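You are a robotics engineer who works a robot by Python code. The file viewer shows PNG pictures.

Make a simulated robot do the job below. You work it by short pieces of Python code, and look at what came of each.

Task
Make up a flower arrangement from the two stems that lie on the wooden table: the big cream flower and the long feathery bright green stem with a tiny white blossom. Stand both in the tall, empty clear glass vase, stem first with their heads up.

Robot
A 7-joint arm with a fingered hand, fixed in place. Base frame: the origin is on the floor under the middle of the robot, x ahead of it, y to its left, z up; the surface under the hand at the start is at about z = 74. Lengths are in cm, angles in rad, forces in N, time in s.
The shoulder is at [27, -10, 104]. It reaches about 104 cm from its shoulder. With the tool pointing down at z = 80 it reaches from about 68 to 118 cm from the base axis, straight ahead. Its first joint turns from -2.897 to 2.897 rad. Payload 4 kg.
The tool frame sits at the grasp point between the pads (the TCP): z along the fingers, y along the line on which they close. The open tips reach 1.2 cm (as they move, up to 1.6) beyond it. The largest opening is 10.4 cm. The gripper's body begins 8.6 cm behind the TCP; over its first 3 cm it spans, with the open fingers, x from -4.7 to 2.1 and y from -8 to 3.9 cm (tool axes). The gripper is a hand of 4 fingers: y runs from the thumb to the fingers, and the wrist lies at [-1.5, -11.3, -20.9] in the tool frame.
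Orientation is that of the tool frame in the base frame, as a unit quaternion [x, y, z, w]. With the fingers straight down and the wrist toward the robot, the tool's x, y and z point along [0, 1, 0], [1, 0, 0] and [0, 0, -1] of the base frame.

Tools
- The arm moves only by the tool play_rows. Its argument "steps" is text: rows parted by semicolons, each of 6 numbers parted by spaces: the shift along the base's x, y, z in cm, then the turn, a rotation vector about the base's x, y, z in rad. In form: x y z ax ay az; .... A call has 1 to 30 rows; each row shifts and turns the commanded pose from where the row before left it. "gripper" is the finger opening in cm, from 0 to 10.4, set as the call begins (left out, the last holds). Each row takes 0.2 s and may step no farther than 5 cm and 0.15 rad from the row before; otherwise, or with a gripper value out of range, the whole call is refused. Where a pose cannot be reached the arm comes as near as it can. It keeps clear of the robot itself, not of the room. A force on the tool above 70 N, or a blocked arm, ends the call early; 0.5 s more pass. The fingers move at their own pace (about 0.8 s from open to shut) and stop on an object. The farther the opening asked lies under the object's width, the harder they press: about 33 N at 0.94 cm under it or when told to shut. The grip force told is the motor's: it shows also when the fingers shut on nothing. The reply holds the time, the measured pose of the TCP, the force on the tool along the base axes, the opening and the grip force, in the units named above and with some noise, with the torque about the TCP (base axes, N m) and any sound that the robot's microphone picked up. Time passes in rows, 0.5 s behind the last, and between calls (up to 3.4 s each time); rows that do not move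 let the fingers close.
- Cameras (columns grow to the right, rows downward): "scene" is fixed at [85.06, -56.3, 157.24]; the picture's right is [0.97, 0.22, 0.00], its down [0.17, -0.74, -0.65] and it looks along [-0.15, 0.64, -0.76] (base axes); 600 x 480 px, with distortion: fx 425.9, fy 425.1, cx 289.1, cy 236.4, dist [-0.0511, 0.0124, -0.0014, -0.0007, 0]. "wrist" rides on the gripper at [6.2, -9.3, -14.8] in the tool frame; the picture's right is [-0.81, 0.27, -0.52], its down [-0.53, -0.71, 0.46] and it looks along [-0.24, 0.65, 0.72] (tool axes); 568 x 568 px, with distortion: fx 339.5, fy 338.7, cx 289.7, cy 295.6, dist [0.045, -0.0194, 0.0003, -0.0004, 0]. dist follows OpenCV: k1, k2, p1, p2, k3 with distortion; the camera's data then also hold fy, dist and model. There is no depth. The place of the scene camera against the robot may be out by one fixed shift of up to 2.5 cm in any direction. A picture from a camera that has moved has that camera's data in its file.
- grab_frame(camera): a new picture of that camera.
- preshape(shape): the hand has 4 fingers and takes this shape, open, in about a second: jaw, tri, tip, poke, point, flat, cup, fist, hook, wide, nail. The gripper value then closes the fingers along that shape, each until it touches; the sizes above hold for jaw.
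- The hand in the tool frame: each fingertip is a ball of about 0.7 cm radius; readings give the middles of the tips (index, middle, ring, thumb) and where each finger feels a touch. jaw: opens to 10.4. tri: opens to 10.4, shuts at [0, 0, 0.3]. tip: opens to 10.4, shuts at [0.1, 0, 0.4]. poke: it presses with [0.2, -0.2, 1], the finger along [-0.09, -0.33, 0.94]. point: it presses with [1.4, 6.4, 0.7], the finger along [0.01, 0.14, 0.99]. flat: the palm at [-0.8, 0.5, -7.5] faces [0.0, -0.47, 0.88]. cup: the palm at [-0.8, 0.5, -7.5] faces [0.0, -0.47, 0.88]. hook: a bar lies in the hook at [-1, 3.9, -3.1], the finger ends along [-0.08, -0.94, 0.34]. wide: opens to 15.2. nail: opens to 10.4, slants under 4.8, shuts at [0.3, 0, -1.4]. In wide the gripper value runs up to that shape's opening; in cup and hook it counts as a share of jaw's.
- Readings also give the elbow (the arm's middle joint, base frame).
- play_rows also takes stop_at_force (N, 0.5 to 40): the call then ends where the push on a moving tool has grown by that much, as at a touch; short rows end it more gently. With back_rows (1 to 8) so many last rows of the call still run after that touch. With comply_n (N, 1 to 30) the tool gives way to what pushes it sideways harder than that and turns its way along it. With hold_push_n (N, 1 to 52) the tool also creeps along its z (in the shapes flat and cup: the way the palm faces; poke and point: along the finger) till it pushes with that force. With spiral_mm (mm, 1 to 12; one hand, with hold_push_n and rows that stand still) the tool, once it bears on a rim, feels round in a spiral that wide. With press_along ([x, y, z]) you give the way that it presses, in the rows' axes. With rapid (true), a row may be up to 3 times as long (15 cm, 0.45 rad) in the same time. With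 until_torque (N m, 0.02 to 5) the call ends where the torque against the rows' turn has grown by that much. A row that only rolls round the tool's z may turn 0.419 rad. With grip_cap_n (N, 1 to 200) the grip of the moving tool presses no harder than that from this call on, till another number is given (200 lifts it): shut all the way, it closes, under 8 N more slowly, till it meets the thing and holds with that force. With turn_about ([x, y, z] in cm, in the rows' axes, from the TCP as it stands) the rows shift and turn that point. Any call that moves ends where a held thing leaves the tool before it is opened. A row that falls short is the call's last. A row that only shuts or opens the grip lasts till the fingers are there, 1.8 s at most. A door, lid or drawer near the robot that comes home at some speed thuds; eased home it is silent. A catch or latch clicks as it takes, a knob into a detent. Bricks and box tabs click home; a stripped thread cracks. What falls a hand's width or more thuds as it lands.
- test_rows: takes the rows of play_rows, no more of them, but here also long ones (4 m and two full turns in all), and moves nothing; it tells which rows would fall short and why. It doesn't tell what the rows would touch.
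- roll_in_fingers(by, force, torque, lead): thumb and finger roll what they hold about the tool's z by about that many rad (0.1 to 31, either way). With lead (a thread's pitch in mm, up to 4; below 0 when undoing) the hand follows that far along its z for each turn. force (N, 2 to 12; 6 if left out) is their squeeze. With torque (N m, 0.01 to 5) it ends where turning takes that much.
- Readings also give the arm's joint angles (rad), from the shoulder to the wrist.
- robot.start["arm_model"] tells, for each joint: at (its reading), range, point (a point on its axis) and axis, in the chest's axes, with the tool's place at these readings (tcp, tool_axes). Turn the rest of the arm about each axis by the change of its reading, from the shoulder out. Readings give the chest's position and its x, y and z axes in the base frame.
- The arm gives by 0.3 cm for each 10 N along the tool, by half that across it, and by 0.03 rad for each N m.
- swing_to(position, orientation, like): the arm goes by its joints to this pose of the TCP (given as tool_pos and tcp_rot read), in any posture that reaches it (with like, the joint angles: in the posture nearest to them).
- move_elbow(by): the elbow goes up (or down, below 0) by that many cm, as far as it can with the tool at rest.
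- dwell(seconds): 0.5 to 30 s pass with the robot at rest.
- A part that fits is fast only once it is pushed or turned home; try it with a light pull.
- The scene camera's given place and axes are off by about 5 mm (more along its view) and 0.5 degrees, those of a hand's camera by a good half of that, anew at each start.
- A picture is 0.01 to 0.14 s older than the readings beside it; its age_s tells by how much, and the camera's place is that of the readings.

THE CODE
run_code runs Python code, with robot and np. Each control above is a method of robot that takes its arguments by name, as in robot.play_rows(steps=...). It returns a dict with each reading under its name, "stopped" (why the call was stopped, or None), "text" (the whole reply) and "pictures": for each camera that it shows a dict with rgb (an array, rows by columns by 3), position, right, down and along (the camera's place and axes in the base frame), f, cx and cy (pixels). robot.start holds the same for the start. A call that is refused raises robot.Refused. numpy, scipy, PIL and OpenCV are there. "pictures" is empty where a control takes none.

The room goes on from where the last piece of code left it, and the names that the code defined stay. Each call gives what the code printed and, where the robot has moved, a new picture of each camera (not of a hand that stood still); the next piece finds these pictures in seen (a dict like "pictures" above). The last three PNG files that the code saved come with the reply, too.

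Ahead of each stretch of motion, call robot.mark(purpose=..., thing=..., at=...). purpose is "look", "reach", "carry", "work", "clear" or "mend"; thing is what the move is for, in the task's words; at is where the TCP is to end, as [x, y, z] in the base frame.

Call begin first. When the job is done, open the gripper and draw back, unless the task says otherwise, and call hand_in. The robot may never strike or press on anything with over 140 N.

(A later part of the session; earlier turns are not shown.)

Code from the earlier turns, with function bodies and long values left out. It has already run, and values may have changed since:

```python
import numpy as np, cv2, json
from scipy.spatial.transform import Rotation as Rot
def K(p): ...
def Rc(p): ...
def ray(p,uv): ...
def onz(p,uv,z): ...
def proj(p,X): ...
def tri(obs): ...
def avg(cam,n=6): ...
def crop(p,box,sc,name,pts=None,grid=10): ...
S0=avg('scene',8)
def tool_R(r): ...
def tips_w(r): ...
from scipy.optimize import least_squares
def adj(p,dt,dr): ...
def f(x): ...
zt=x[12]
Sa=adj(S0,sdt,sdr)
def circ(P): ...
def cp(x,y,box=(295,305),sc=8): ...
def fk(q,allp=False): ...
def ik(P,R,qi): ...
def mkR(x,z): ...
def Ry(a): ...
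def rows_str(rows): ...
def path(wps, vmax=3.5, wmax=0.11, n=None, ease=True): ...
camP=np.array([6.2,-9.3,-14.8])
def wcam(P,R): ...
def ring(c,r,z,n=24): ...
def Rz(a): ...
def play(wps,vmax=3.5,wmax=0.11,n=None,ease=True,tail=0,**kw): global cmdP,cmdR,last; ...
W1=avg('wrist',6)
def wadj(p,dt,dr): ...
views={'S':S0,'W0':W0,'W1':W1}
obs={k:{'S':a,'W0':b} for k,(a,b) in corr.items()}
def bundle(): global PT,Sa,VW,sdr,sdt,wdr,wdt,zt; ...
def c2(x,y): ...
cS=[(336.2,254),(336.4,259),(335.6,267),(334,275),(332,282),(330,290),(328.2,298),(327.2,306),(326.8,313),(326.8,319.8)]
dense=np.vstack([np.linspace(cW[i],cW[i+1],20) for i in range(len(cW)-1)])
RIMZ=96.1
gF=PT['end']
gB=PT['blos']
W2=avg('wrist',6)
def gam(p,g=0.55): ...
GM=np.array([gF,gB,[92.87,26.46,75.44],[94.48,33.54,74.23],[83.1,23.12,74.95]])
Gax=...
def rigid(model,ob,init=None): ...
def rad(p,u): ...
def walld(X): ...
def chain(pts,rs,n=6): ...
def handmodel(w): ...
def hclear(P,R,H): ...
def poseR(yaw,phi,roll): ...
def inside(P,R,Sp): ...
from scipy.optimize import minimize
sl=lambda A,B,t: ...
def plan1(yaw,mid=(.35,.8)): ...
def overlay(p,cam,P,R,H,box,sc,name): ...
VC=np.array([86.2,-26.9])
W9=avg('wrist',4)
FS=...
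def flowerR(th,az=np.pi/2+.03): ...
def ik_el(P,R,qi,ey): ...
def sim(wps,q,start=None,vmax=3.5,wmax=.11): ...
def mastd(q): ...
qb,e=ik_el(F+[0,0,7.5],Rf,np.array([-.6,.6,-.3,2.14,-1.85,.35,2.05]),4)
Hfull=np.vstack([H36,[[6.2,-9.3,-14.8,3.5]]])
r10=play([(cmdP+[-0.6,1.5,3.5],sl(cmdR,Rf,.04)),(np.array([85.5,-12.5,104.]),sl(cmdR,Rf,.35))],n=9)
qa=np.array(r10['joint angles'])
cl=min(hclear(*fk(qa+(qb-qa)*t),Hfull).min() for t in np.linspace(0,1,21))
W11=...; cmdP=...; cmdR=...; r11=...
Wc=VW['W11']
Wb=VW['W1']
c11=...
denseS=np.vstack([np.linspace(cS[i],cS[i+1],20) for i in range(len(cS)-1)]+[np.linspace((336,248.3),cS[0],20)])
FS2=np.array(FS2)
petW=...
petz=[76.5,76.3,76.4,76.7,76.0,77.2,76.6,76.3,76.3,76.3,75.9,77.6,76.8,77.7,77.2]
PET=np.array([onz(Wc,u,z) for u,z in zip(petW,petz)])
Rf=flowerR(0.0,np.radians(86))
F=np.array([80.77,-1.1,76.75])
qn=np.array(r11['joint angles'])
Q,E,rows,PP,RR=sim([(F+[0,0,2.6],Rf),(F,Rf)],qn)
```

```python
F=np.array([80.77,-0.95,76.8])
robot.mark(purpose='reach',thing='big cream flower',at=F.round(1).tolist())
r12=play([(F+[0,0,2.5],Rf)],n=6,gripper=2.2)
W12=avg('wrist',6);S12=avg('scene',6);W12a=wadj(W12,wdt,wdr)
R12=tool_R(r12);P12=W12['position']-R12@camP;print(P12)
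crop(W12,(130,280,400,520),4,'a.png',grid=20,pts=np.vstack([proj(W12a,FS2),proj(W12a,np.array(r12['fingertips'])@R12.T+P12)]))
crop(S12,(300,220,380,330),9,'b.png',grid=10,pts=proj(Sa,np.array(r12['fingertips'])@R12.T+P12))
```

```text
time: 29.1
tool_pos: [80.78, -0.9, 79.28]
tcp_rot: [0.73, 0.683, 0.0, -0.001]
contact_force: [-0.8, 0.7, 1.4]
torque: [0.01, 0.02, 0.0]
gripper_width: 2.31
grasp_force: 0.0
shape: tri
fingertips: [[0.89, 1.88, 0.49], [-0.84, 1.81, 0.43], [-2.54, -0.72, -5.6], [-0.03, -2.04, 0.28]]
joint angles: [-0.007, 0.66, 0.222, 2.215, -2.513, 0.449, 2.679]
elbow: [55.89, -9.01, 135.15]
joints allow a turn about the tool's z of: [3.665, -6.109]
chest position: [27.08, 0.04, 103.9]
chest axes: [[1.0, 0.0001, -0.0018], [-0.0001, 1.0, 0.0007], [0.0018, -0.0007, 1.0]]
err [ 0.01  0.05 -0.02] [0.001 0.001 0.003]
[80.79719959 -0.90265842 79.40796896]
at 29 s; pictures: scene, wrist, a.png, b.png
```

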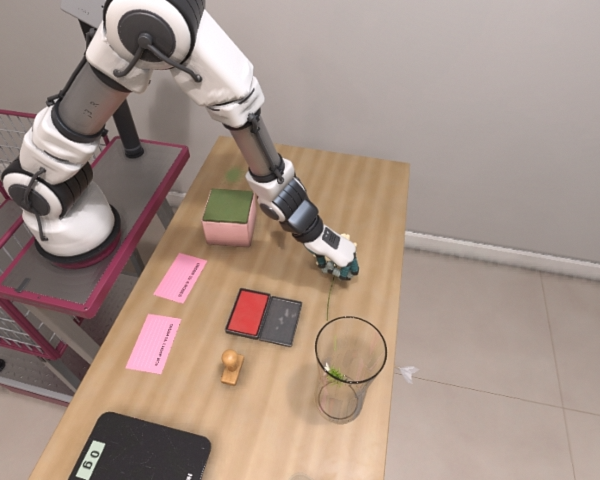

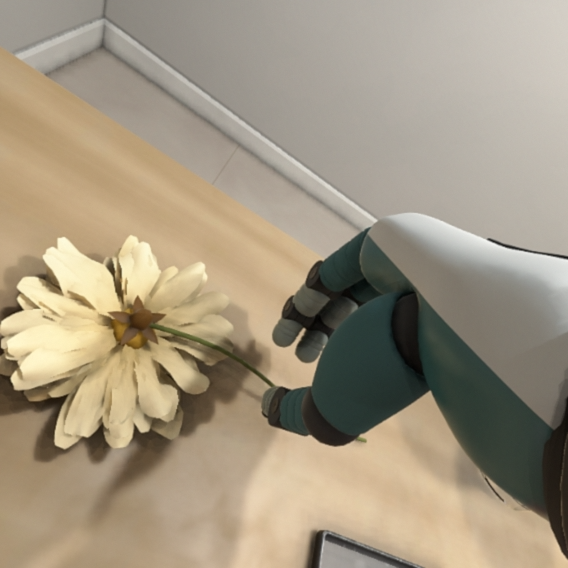

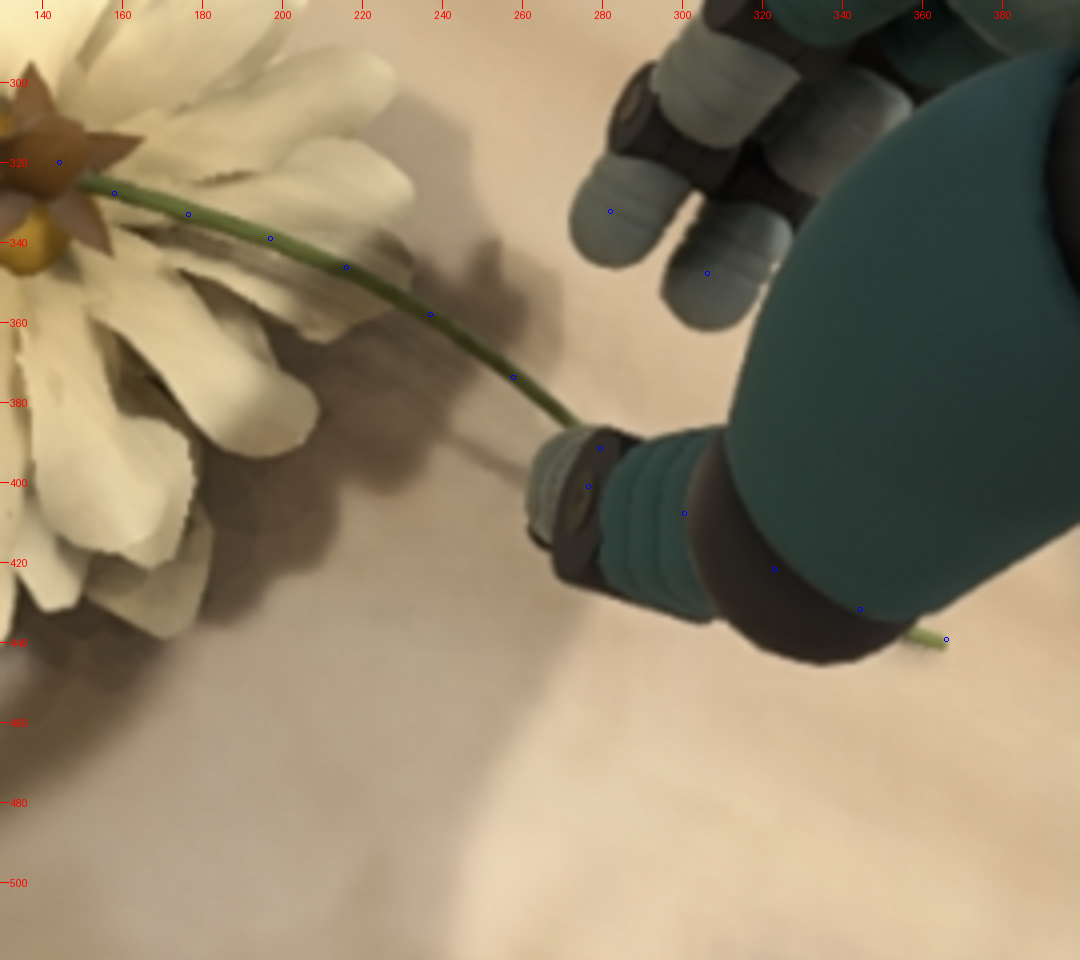

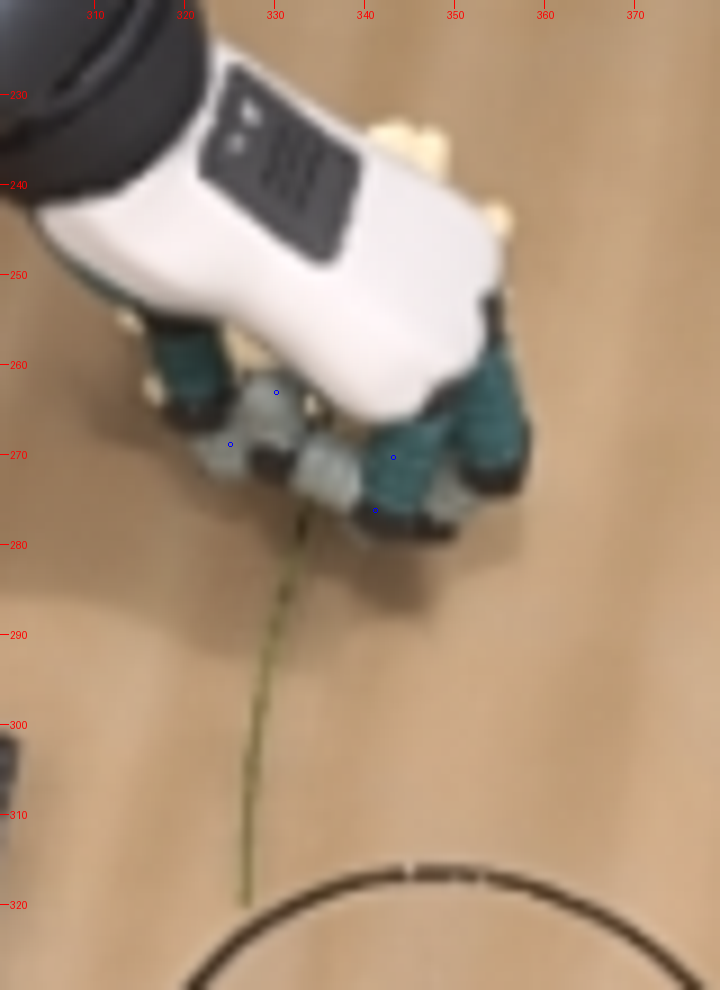

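```python
F=np.array([80.77,-0.95,76.78])
r13=play([(F,Rf)],n=5,ease=False,stop_at_force=3)
if r13['stopped'] is None:
    r14=robot.play_rows(steps='; '.join(['0 0 0 0 0 0']*10),gripper=0,grip_cap_n=7);print(r14['text'])
W14=avg('wrist',6);S14=avg('scene',6);W14a=wadj(W14,wdt,wdr)
crop(gam(W14,.7),(130,260,430,500),3.6,'a.png',grid=20,pts=proj(W14a,FS2))
crop(S14,(300,220,380,330),9,'b.png',grid=10)
```

```text
time: 30.6
tool_pos: [80.73, -0.91, 76.87]
tcp_rot: [0.73, 0.683, 0.0, -0.001]
contact_force: [-1.0, 0.1, 0.4]
torque: [-0.01, -0.01, 0.03]
gripper_width: 2.31
grasp_force: 0.0
shape: tri
fingertips: [[0.89, 1.88, 0.49], [-0.84, 1.81, 0.43], [-2.54, -0.72, -5.6], [-0.03, -2.04, 0.28]]
joint angles: [0.127, 0.749, 0.382, 2.206, -2.461, 0.557, 2.56]
elbow: [58.35, -12.62, 132.78]
joints allow a turn about the tool's z of: [3.665, -6.109]
chest position: [27.08, 0.03, 103.9]
chest axes: [[1.0, 0.0001, -0.0019], [-0.0001, 1.0, 0.0007], [0.0019, -0.0007, 1.0]]
err [-0.04  0.04  0.09] [0.001 0.001 0.003]
time: 33.7
tool_pos: [80.73, -0.89, 76.88]
tcp_rot: [0.73, 0.683, 0.0, -0.001]
contact_force: [-0.2, -0.8, 0.4]
mean force: [0.09, 0.06, 0.16]
torque: [-0.02, -0.03, 0.0]
gripper_width: 0.0
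grasp_force: 7.2
shape: tri
fingertips: [[0.82, 0.48, 0.42], [-0.9, 0.38, 0.27], [-2.53, -0.37, -6.45], [0.03, -0.85, 0.24]]
touch: [[0.83, -0.01, -0.02], [-0.8, -0.22, 0.37], -, [0.0, -0.38, 0.21]]
joint angles: [0.126, 0.749, 0.382, 2.206, -2.461, 0.557, 2.56]
elbow: [58.64, -12.57, 132.49]
joints allow a turn about the tool's z of: [3.665, -6.109]
chest position: [27.08, 0.03, 103.9]
chest axes: [[1.0, 0.0, -0.0019], [0.0, 1.0, 0.0007], [0.0019, -0.0007, 1.0]]
at 34 s; pictures: scene, wrist, a.png, b.png
```

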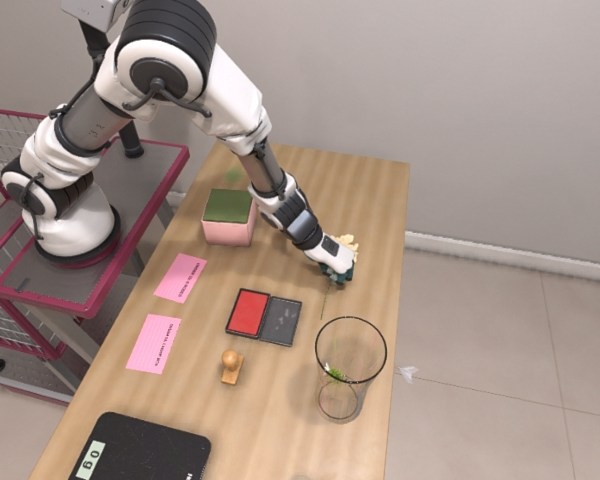

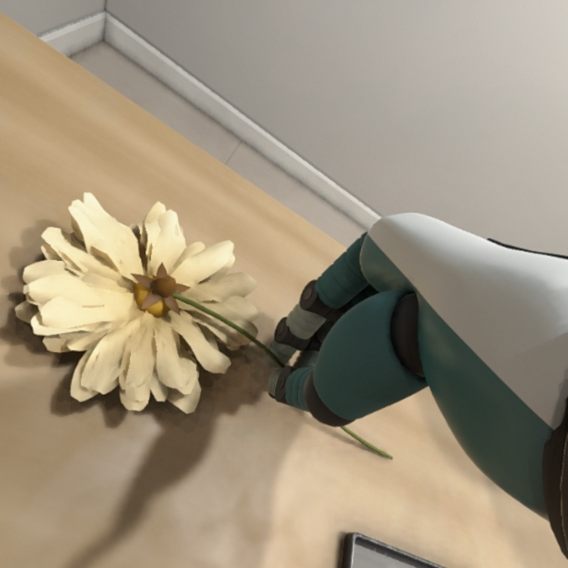

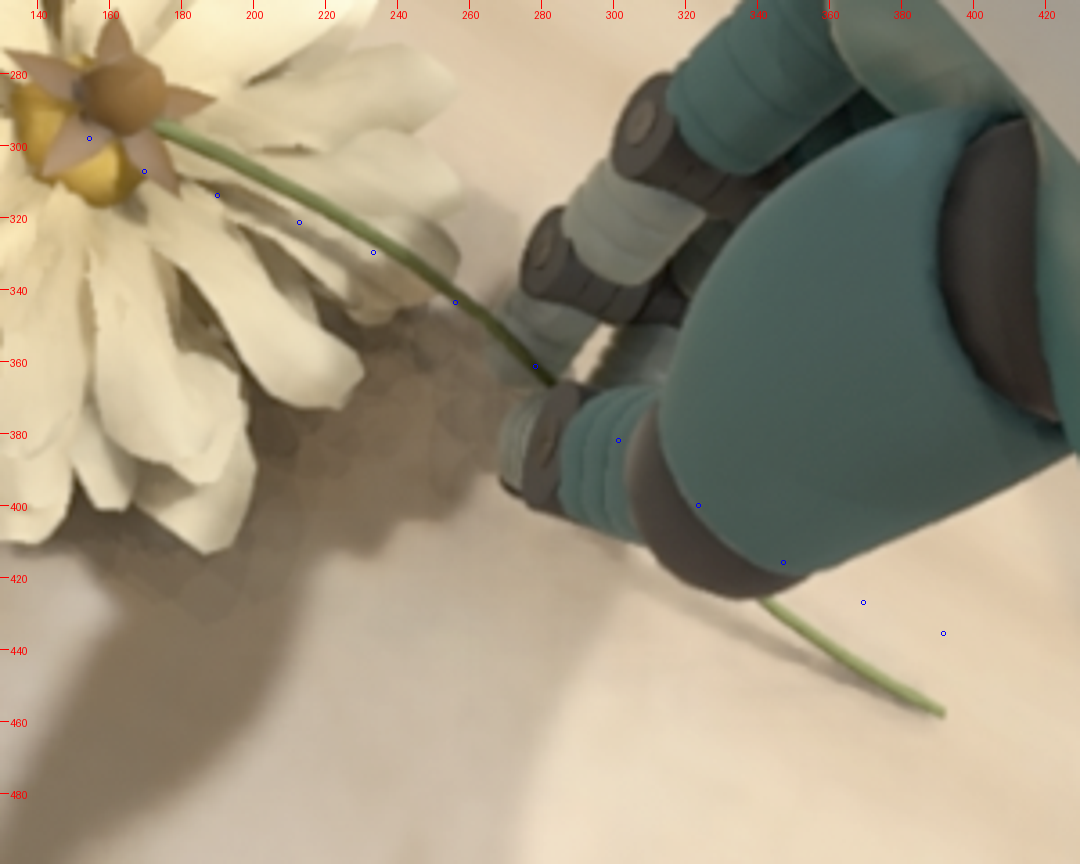

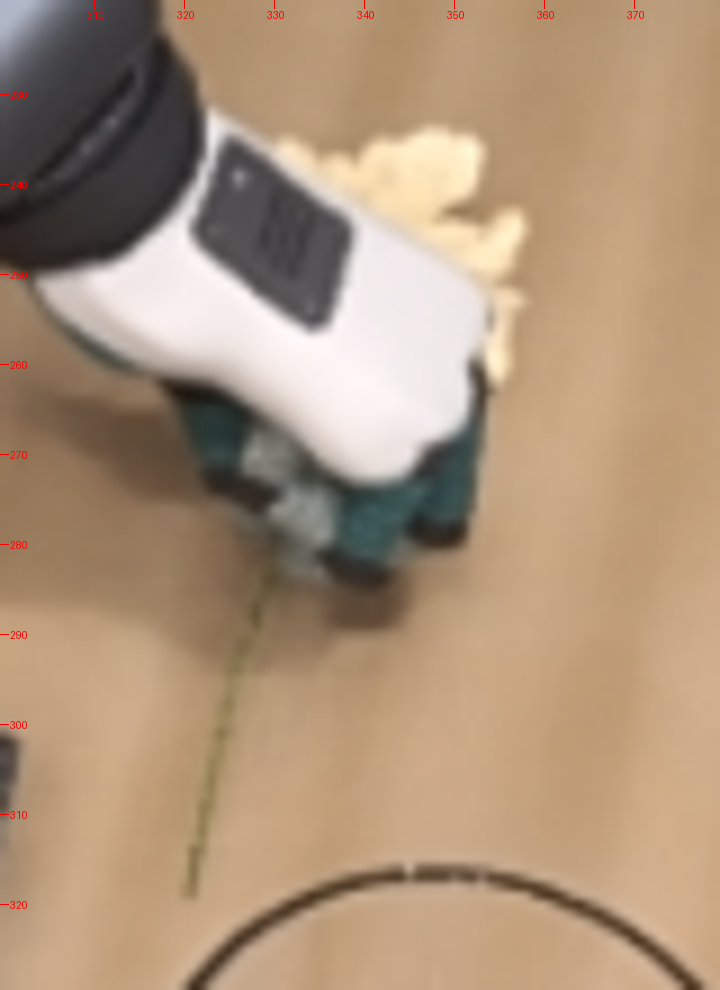

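```python
# refine head points with the two wrist views taken before the pinch
p11=[(137,338),(193,293.5),(202,323),(203,352),(174,400),(85,250),(48,437),(275,457.5)]
crop(W12,(0,220,260,460),4,'a.png',grid=20,pts=proj(W12a,PET))
crop(W14,(0,180,280,430),4,'b.png',grid=20)
FM=np.vstack([FS2[[0,-1]],PET])
Ro,to=rigid(FM,[(W14a,0,(164.5,285.5)),(W14a,1,(391.5,457.8)),(Sa,1,(320.5,319)),(W14a,2,(233,240)),(W14a,6,(230,364)),(W14a,7,(88,192)),(W14a,10,(74,398))])
R14=tool_R(r14);P14=W14['position']-R14@camP
tot=lambda X:((np.array(X)@Ro.T+to)-P14)@R14
FSt=tot(FS2);PETt=tot(PET);print(FSt.round(2));print(PETt.round(1))
print(Rot.from_matrix(Ro).as_rotvec().round(2))
```

```text
res [ 1.  -6.9 -1.3 -8.   2.  -0.3  1.9  6.8  2.6  1.4  6.7  1.7 -8.   4. ]
[[ 7.64 -0.16 -1.16]
 [ 6.9  -0.1  -0.83]
 [ 5.97  0.09 -0.73]
 [ 4.87  0.27 -0.66]
 [ 3.78  0.32 -0.68]
 [ 2.37  0.3  -0.42]
 [ 0.76  0.13  0.  ]
 [-1.14 -0.11  0.6 ]
 [-3.09 -0.33  1.14]
 [-5.24 -0.4   1.66]
 [-7.44 -0.26  2.18]
 [-9.6  -0.05  2.48]]
[[ 5.7  5.6  0.6]
 [ 3.8  4.3  0.8]
 [ 2.7  2.5  0.6]
 [ 2.4  0.8  0.2]
 [ 2.7 -1.3  0.7]
 [12.6  2.5 -0.3]
 [10.   5.   0.5]
 [ 9.   5.   0.8]
 [ 7.9 -6.   0.1]
 [ 5.7 -5.4  0.2]
 [ 3.7 -4.3  0.7]
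 [12.6 -2.9 -1. ]
 [10.4 -4.7 -0.3]
 [13.  -0.8 -1. ]
 [12.6  1.1 -0.4]]
[ 0.    0.06 -0.11]
at 34 s; pictures: a.png, b.png
```

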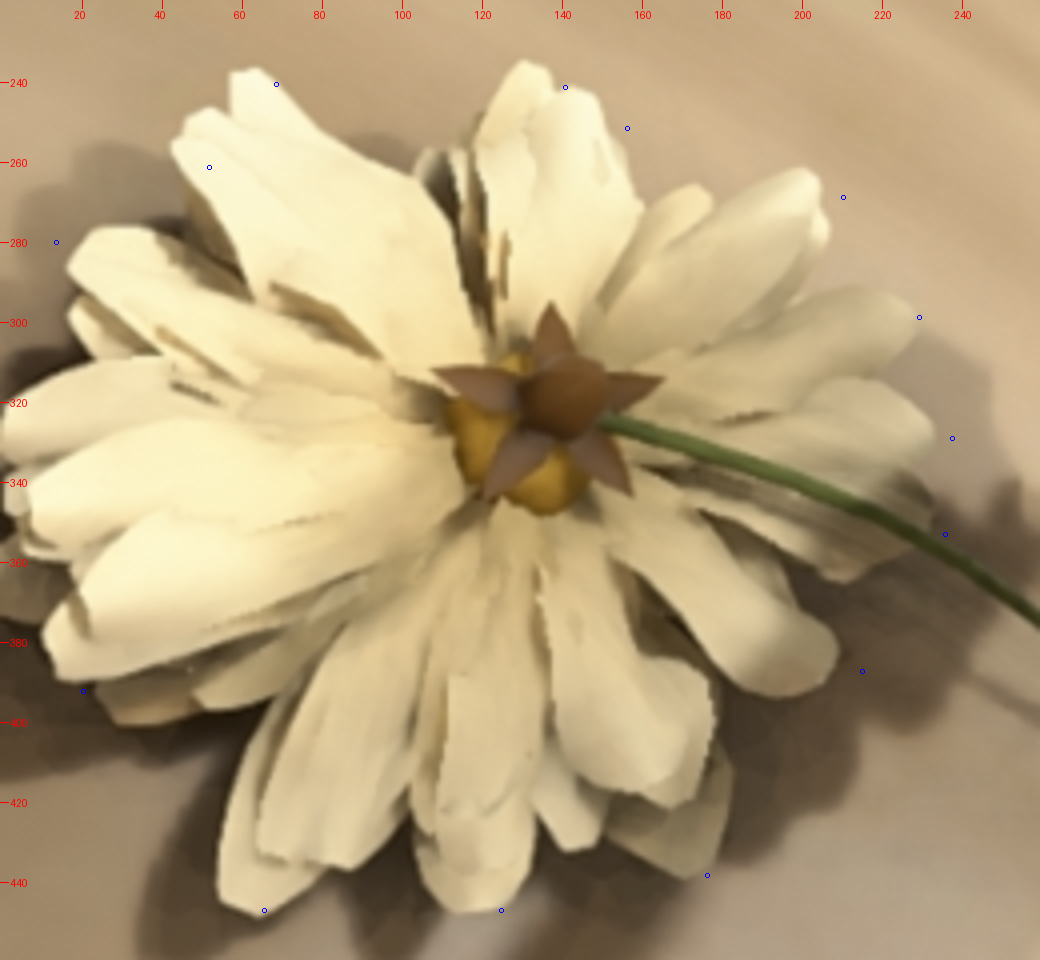

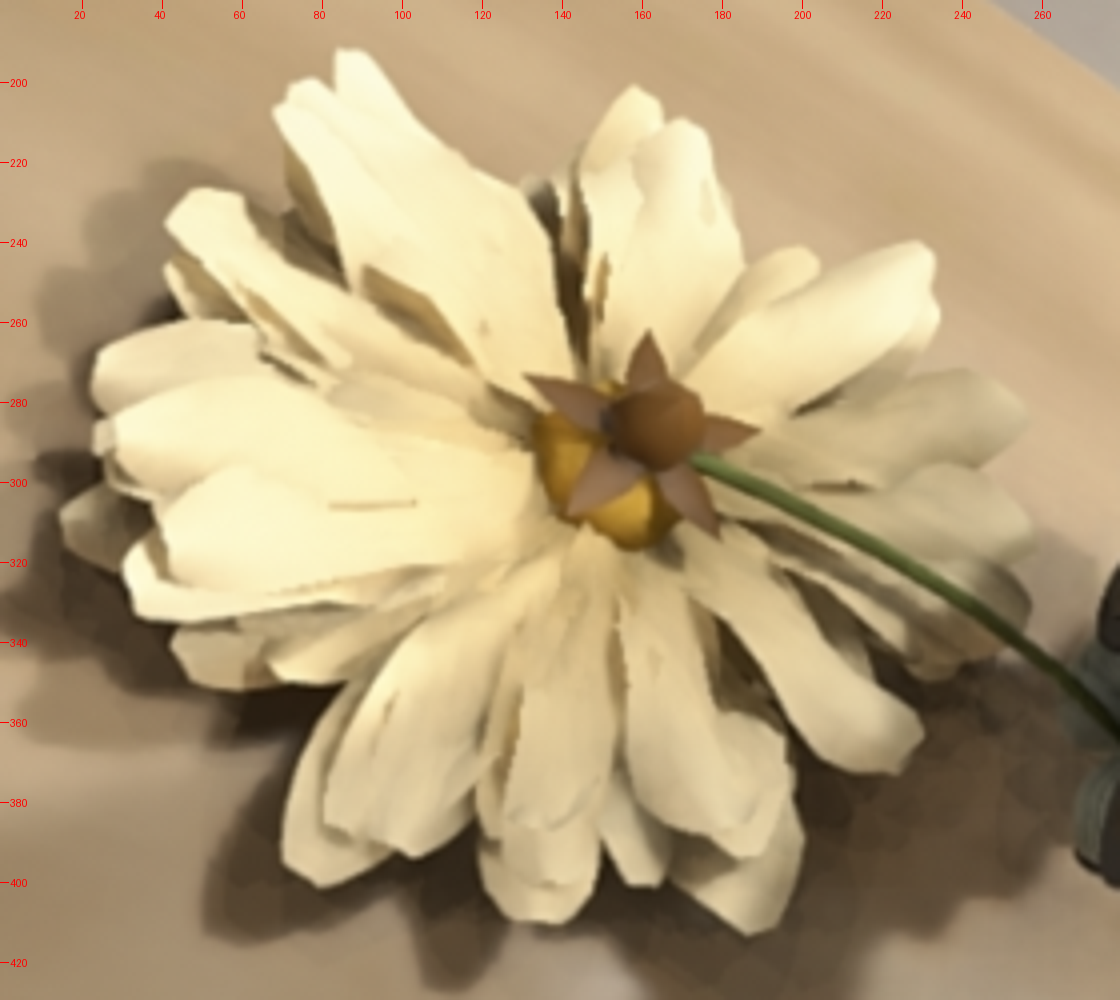

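```python
crop(W11,(335,420,568,568),4.8,'a.png',grid=10)
crop(gam(W9,.8),(350,455,500,568),7,'b.png',grid=10)
crop(S14,(310,320,365,400),13,'c.png',grid=5)
```

```text
at 34 s; pictures: a.png, b.png, c.png
```

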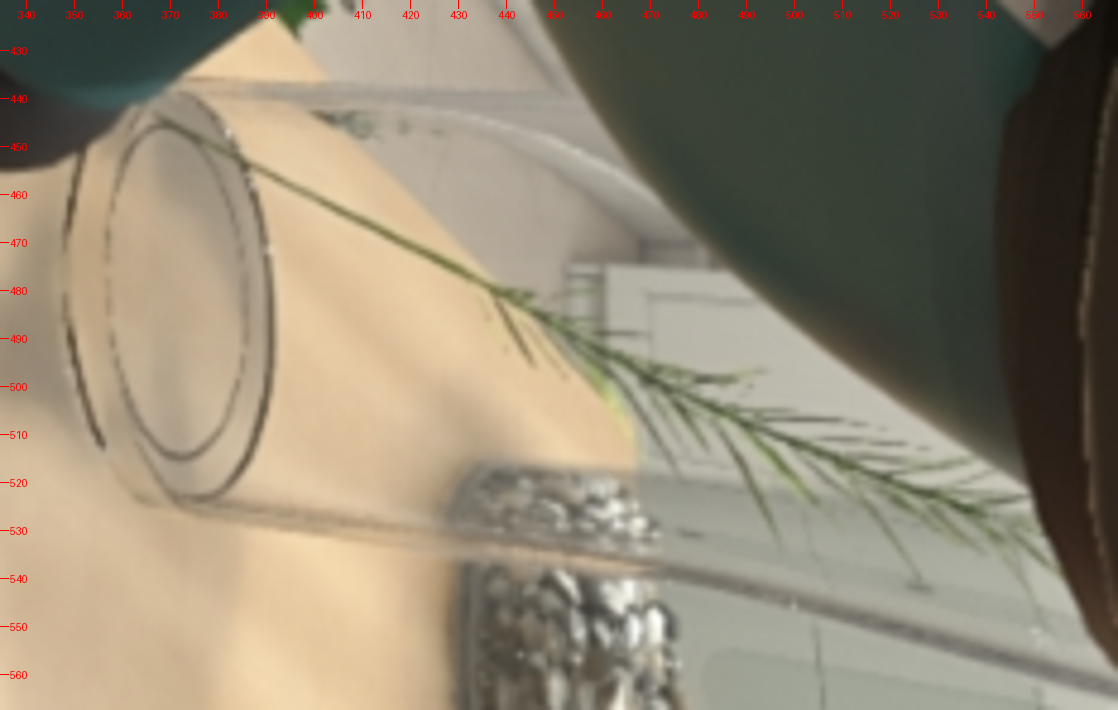

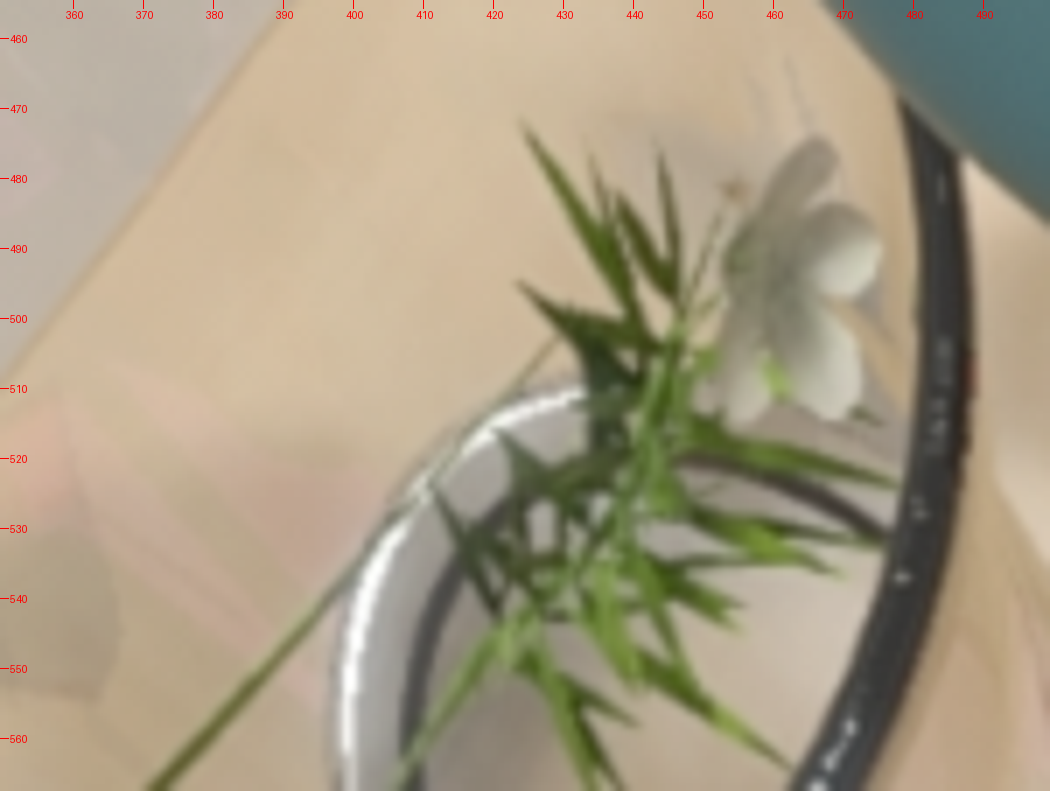

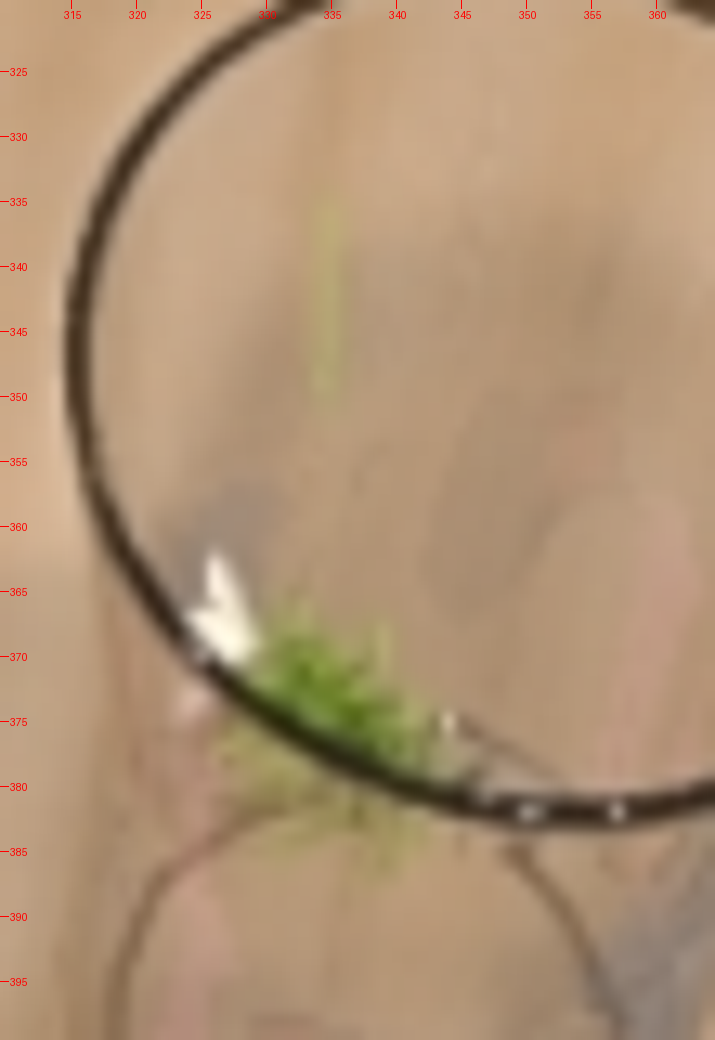

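```python
W9a=wadj(W9,wdt,wdr)
c=GM.mean(0);best=None
GM2=np.vstack([GM,GM[2]*.35+GM[3]*.65])
for roll in np.arange(0,6.28,.8):
    R0_=Rz(roll)@Rot.align_vectors([[0,0,1]],[gB-gF])[0].as_matrix()
    def f(x):
        X=(GM-c)@Rot.from_rotvec(x[3:]).as_matrix().T+x[:3]
        lf=np.linspace(X[2],X[3],30)
        return np.r_[proj(Wc,X[0])[0]-(367,444),proj(Wc,X[4])[0]-(436,479),proj(W9a,X[1])[0]-(461,495),proj(Sa,X[1])[0]-(326,368),proj(W9a,X[2])[0]-(430,502),
          np.linalg.norm(proj(W9a,lf)-(372,566),axis=1).min(),np.linalg.norm(proj(Sa,lf)-(334.8,337),axis=1).min(),(X[0,2]-zt-.8)*5]
    o=least_squares(f,np.r_[VC,88,Rot.from_matrix(R0_).as_rotvec()],loss='soft_l1')
    if best is None or o.cost<best.cost: best=o
print(best.fun.round(1));Rs_=Rot.from_rotvec(best.x[3:]).as_matrix();inv=lambda X:(np.array(X)-c)@Rs_.T+best.x[:3]
print((inv(GM)-np.r_[VC,zt]).round(1))
SPR=np.vstack([chain(list(inv(Gax)),[.15,.15,.5,1.5,1.6,1.5,1.4,1.3,1.0],4),chain(list(inv(GM[[2,3]])),[.3,.3],10)])
u=inv(gB)-inv(gF);print('sprig tilt deg',np.degrees(np.arccos(u[2]/np.linalg.norm(u))))
```

```text
[ 1.6  1.1 -0.5 -1.7 -2.2 -0.3  0.4  0.2  5.5  2.6  0.4  0.4  1.6]
[[ 2.7  2.6  1.1]
 [-3.  -2.5 18.6]
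 [-2.2 -1.5 17.8]
 [-2.8  4.1 22.5]
 [ 0.6  0.2  8. ]]
sprig tilt deg 23.830028892078122
at 34 s; pictures: none, as the robot has not moved
```

```python
W2b=VW['W2']
print('base',onz(W2b,(453,190),zt).round(1),onz(W2b,(438,168),zt).round(1),onz(Wb,(372,180),zt).round(1),onz(Wb,(360,163),zt).round(1),onz(Wc,(430,522),zt).round(1))
for cam,u in [(W2b,(528,148)),(W2b,(512,112)),(W2b,(503,101)),(Wb,(437,135)),(Wb,(412,107))]:
    d=ray(cam,u);o=cam['position'];print([(o+d*(y-o[1])/d[1]).round(1).tolist() for y in (-49,-55)])
FSs=chain(list(FSt[6:]),[.2]*6,4)
headc=np.array([7.7,0,0.9])
def sprd(P,R,Sp):
    X=Sp[:,:3]@R.T+P;return (np.linalg.norm(X[:,None]-SPR[None,:,:3],axis=2)-SPR[:,3]).min(1)-Sp[:,3]
Hs,Hop=handmodel(0.0),handmodel(3.0)
for yaw in (-1.3,-.3,0,1.1,1.3,1.57):
  best=None
  f_=np.array([np.cos(yaw),np.sin(yaw)])
  for init in (np.r_[-3.5*f_,2.5,.2,0],np.r_[-1*f_,5,.25,0]):
    def un(x): return np.r_[VC+x[:2],RIMZ+x[2]],poseR(yaw,x[3],x[4])
    def con(x):
        P,R=un(x);hc=R@headc+P
        return np.r_[hclear(P,R,Hs)-.9,hclear(P,R,Hop)-.9,sprd(P,R,Hop)-.7,inside(P,R,FSs)-.7,sprd(P,R,FSs)-.4,1.0-np.linalg.norm(hc[:2]-VC)]
    o=minimize(lambda x:(un(x)[1]@headc+un(x)[0])[2],init,constraints={'type':'ineq','fun':con},method='SLSQP',bounds=[(-6,6),(-6,6),(-3,10),(0,.8),(-.3,.3)])
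    if con(o.x).min()>-.05 and (best is None or o.fun<best.fun): best=o
  if best is None: print(yaw,None);continue
  P,R=un(best.x);print(yaw,best.x.round(2),'foot',(R@FSt[-1]+P-np.r_[VC,zt]).round(1),'head',(R@headc+P-np.r_[VC,zt]).round(1))
```

```text
base [ 80.3 -48.5  74.1] [ 86.3 -48.5  74.1] [ 82.1 -47.4  74.1] [ 87.1 -47.5  74.1] [ 88.  -45.7  74.1]
[[79.5, -49.0, 88.6], [78.3, -55.0, 88.3]]
[[87.1, -49.0, 89.4], [86.4, -55.0, 89.1]]
[[89.7, -49.0, 89.2], [89.3, -55.0, 88.8]]
[[81.0, -49.0, 90.5], [80.8, -55.0, 89.3]]
[[89.1, -49.0, 89.5], [89.3, -55.0, 88.2]]
-1.3 [-0.75  3.16  2.28  0.25 -0.1 ] foot [-1.6  2.9 14.4] head [ 0.7  0.7 31.5]
-0.3 [-1.79  0.31  4.25  0.25 -0.06] foot [-1.9 -0.2 16.3] head [ 1.  -0.1 33.5]
0 [-3.64  0.01  3.21  0.23  0.  ] foot [-3.4  0.1 15.3] head [-1.  -0.  32.5]
1.1 [-1.08 -3.12  2.3   0.21 -0.14] foot [ 0.2 -3.3 14.5] head [-0.9 -0.4 31.6]
1.3 [-0.8  -3.15  2.28  0.24 -0.12] foot [ 0.3 -3.3 14.4] head [-0.9 -0.3 31.5]
1.57 [-0.12 -3.24  2.28  0.25 -0.1 ] foot [ 0.8 -3.2 14.4] head [-0.9 -0.5 31.5]
at 34 s; pictures: none, as the robot has not moved
```

```python
yaw2=1.4
Rrel2=poseR(yaw2,.245,-.11);Prel2=np.r_[VC+[-.55,-3.2],RIMZ+2.35]
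Rhov2=poseR(yaw2,.245,-.11);Phov2=np.r_[VC+[-.3,-2.0],RIMZ+12.6]
print('hover foot',(Rhov2@FSt[-1]+Phov2-np.r_[VC,RIMZ]).round(1))
FLs=np.vstack([FSs,np.c_[PETt,np.full(len(PETt),.5)],np.c_[PETt*[1,1,0]+[0,0,2.5],np.full(len(PETt),.5)]])
ALL=np.vstack([Hs,FLs,[[6.2,-9.3,-14.8,3.5]]])
qn=np.array(r14['joint angles'])
for lift in ([(F+[0,0,4],Rf),(np.array([81,-2,100.]),Rf)],[(F+[0,0,4],Rf),(np.array([81,-3,104.]),Rf)],[(F+[0,0,4],Rf),(np.array([81,-3,104.]),sl(Rf,Rhov2,.25))]):
    Q,E,rows,PP,RR=sim(lift,qn);qa=Q[-1];print('lift',len(rows),round(E,2),qa.round(2),fk(qa,True)[2][3].round(0),'j5min',Q[:,4].min().round(2))
    for ey in (-12,-20,-28):
        qb,e=ik_el(Phov2,Rhov2,np.array([.2,.7,-.5,1.8,-1.6,-1.3,1.95]),ey)
        sw=[fk(qa+(qb-qa)*t) for t in np.linspace(0,1,31)]
        Q2,E2,_,_,_=sim([(Prel2,Rrel2)],qb,(Phov2,Rhov2))
        print('   ',ey,qb.round(2),round(e,2),'clear',min(hclear(p,R,ALL).min() for p,R in sw).round(1),[p.round(0).tolist() for p,R in sw[::6]],'end',Q2[-1].round(2),round(E2,2))
```

```text
hover foot [ 0.7 -2.1  2.7]
lift 9 0.0 [ 0.21  0.25  0.43  2.11 -1.03  0.3   1.17] [ 41. -11. 144.] j5min -2.46
    -12 [ 0.02  0.94 -1.05  1.72 -1.07 -1.99  2.27] 0.31 clear -0.2 [[81.0, -2.0, 100.0], [89.0, -7.0, 99.0], [94.0, -14.0, 99.0], [95.0, -21.0, 101.0], [92.0, -27.0, 104.0], [86.0, -29.0, 109.0]] end [ 0.13  1.08 -0.9   1.7  -1.06 -1.99  2.1 ] 0.0
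    -20 [ 0.24  0.77 -0.67  1.71 -1.3  -1.75  2.16] 0.0 clear 0.6 [[81.0, -2.0, 100.0], [89.0, -6.0, 100.0], [93.0, -12.0, 102.0], [94.0, -18.0, 104.0], [92.0, -24.0, 106.0], [86.0, -29.0, 109.0]] end [ 0.3   0.94 -0.62  1.7  -1.26 -1.79  2.01] 0.0
    -28 [ 0.66  0.66 -0.07  1.71 -1.56 -1.43  2.12] 0.0 clear 1.7 [[81.0, -2.0, 100.0], [88.0, -5.0, 102.0], [93.0, -10.0, 104.0], [94.0, -16.0, 106.0], [91.0, -23.0, 107.0], [86.0, -29.0, 109.0]] end [ 0.68  0.84 -0.06  1.7  -1.54 -1.44  1.95] 0.0
lift 10 0.0 [ 0.37  0.2   0.58  2.07 -0.78  0.36  0.9 ] [ 39. -12. 145.] j5min -2.46
    -12 [ 0.02  0.94 -1.05  1.72 -1.07 -1.99  2.27] 0.31 clear 0.8 [[81.0, -3.0, 104.0], [91.0, -9.0, 103.0], [96.0, -17.0, 103.0], [96.0, -24.0, 103.0], [92.0, -28.0, 106.0], [86.0, -29.0, 109.0]] end [ 0.13  1.08 -0.9   1.7  -1.06 -1.99  2.1 ] 0.0
    -20 [ 0.24  0.77 -0.67  1.71 -1.3  -1.75  2.16] 0.0 clear 1.9 [[81.0, -3.0, 104.0], [90.0, -8.0, 105.0], [95.0, -15.0, 106.0], [96.0, -21.0, 107.0], [92.0, -26.0, 108.0], [86.0, -29.0, 109.0]] end [ 0.3   0.94 -0.62  1.7  -1.26 -1.79  2.01] 0.0
    -28 [ 0.66  0.66 -0.07  1.71 -1.56 -1.43  2.12] 0.0 clear 2.9 [[81.0, -3.0, 104.0], [89.0, -8.0, 106.0], [94.0, -13.0, 108.0], [95.0, -19.0, 109.0], [92.0, -24.0, 109.0], [86.0, -29.0, 109.0]] end [ 0.68  0.84 -0.06  1.7  -1.54 -1.44  1.95] 0.0
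lift 10 0.0 [ 0.35  0.18  0.38  2.14 -2.24 -0.19  2.49] [ 38. -13. 145.] j5min -2.46
    -12 [ 0.02  0.94 -1.05  1.72 -1.07 -1.99  2.27] 0.31 clear -0.3 [[81.0, -3.0, 104.0], [82.0, -7.0, 100.0], [84.0, -12.0, 99.0], [86.0, -19.0, 101.0], [87.0, -25.0, 104.0], [86.0, -29.0, 109.0]] end [ 0.13  1.08 -0.9   1.7  -1.06 -1.99  2.1 ] 0.0
    -20 [ 0.24  0.77 -0.67  1.71 -1.3  -1.75  2.16] 0.0 clear -0.1 [[81.0, -3.0, 104.0], [82.0, -7.0, 102.0], [84.0, -11.0, 102.0], [86.0, -17.0, 103.0], [87.0, -23.0, 106.0], [86.0, -29.0, 109.0]] end [ 0.3   0.94 -0.62  1.7  -1.26 -1.79  2.01] 0.0
    -28 [ 0.66  0.66 -0.07  1.71 -1.56 -1.43  2.12] 0.0 clear 0.1 [[81.0, -3.0, 104.0], [82.0, -6.0, 103.0], [84.0, -10.0, 103.0], [85.0, -15.0, 105.0], [86.0, -22.0, 107.0], [86.0, -29.0, 109.0]] end [ 0.68  0.84 -0.06  1.7  -1.54 -1.44  1.95] 0.0
at 34 s; pictures: none, as the robot has not moved
```

```python
L0=(F+[0,0,7],Rf)
Q,E,rows,_,_=sim([L0],qn);ql=Q[-1];print(ql.round(2))
for yaw2 in (1.2,1.4,1.57):
  Rrel2=poseR(yaw2,.245,-.11);Rhov2=Rrel2
  for t1,t2 in ((.15,.6),(.3,.75),(.5,.9)):
    w=[(np.array([81.5,-4,97.]),sl(Rf,Rhov2,t1)),(np.array([83.5,-14,107.5]),sl(Rf,Rhov2,t2)),(Phov2,Rhov2)]
    Q,E,rows,PP,RR=sim(w,ql,L0,3.0,.09);el=np.array([fk(q,True)[2][3] for q in Q])
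    Q2,E2,_,_,_=sim([(Prel2,Rrel2)],Q[-1],(Phov2,Rhov2))
    print(yaw2,t1,len(rows),round(E,2),Q[-1].round(2),'elbow',el[-1].round(0),el[:,1].min().round(0),el[:,1].max().round(0),'step',np.abs(np.diff(Q,axis=0)).max().round(2),'clear',min(hclear(p,r.as_matrix(),ALL).min() for p,r in zip(PP,RR)).round(1),'end',Q2[-1].round(2))
```

```text
[ 0.07  0.57  0.31  2.21 -2.29  0.4   2.45]
1.2 0.15 20 0.0 [ 1.54  1.11  1.33  1.87 -2.23 -0.39  2.31] elbow [ 32. -48. 122.] -48.0 -11.0 step 0.25 clear 2.4 end [ 1.52  1.31  1.25  1.87 -2.29 -0.37  2.16]
1.2 0.3 19 0.0 [ 1.57  1.27  1.49  1.87 -2.79 -0.28  2.77] elbow [ 31. -51. 116.] -51.0 -11.0 step 0.2 clear 2.1 end [ 1.56  1.46  1.39  1.87 -2.84 -0.27  2.62]
1.2 0.5 21 0.0 [ 1.57  1.29  1.5   1.87 -2.84 -0.28  2.82] elbow [ 31. -51. 116.] -51.0 -11.0 step 0.15 clear 2.4 end [ 1.56  1.46  1.39  1.87 -2.84 -0.27  2.62]
1.4 0.15 20 0.0 [ 1.18  0.77  0.69  1.71 -1.89 -1.03  2.18] elbow [ 41. -38. 132.] -38.0 -11.0 step 0.19 clear 2.3 end [ 1.16  0.95  0.65  1.7  -1.91 -1.01  2.02]
1.4 0.3 19 0.0 [ 1.48  1.18  1.34  1.71 -2.63 -0.62  2.64] elbow [ 35. -49. 119.] -49.0 -11.0 step 0.2 clear 2.1 end [ 1.46  1.35  1.26  1.7  -2.69 -0.6   2.51]
1.4 0.5 21 0.0 [ 1.49  1.27  1.44  1.71 -2.84 -0.57  2.81] elbow [ 34. -50. 116.] -50.0 -11.0 step 0.16 clear 2.4 end [ 1.48  1.41  1.33  1.7  -2.84 -0.57  2.63]
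1.57 0.15 20 0.0 [ 0.98  0.78  0.43  1.56 -1.91 -1.3   2.24] elbow [ 46. -36. 132.] -36.0 -11.0 step 0.13 clear 2.3 end [ 0.97  0.94  0.4   1.55 -1.93 -1.28  2.09]
1.57 0.3 19 0.0 [ 1.36  1.11  1.19  1.56 -2.54 -0.9   2.58] elbow [ 39. -47. 122.] -47.0 -11.0 step 0.2 clear 2.1 end [ 1.34  1.26  1.11  1.55 -2.6  -0.88  2.46]
1.57 0.5 21 0.0 [ 1.4   1.22  1.34  1.56 -2.77 -0.83  2.74] elbow [ 38. -49. 118.] -49.0 -11.0 step 0.16 clear 2.3 end [ 1.39  1.38  1.26  1.55 -2.83 -0.83  2.62]
at 34 s; pictures: none, as the robot has not moved
```

```python
yaw2=1.5
Rrel2=poseR(yaw2,.245,-.11);Rhov2=Rrel2;Prel2=np.r_[VC+[-.3,-3.2],RIMZ+2.35]
robot.mark(purpose='carry',thing='big cream flower',at=Prel2.round(1).tolist())
r15=play([L0],n=7)
W15=avg('wrist',4);S15=avg('scene',4);W15a=wadj(W15,wdt,wdr)
R15=tool_R(r15);P15=W15['position']-R15@camP
crop(gam(W15,.8),(0,170,430,500),2.6,'a.png',grid=20,pts=proj(W15a,FSt@R15.T+P15))
crop(S15,(295,200,385,320),9,'b.png',grid=10,pts=proj(Sa,FSt@R15.T+P15))
```

```text
time: 35.6
tool_pos: [80.71, -1.03, 83.93]
tcp_rot: [0.73, 0.683, 0.0, -0.001]
contact_force: [0.8, -0.1, 0.1]
torque: [0.02, 0.01, 0.03]
gripper_width: 0.0
grasp_force: 6.8
shape: tri
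fingertips: [[0.77, 0.3, 0.42], [-0.91, 0.19, 0.35], [-2.53, -0.37, -6.45], [-0.01, -0.56, 0.16]]
joint angles: [0.093, 0.564, 0.344, 2.222, -2.279, 0.407, 2.426]
elbow: [52.91, -11.18, 137.66]
joints allow a turn about the tool's z of: [3.665, -6.109]
chest position: [27.08, 0.03, 103.9]
chest axes: [[1.0, 0.0, -0.0018], [0.0, 1.0, 0.0007], [0.0018, -0.0007, 1.0]]
err [-0.06 -0.08  0.15] [0.001 0.001 0.003]
at 36 s; pictures: scene, wrist, a.png, b.png
```

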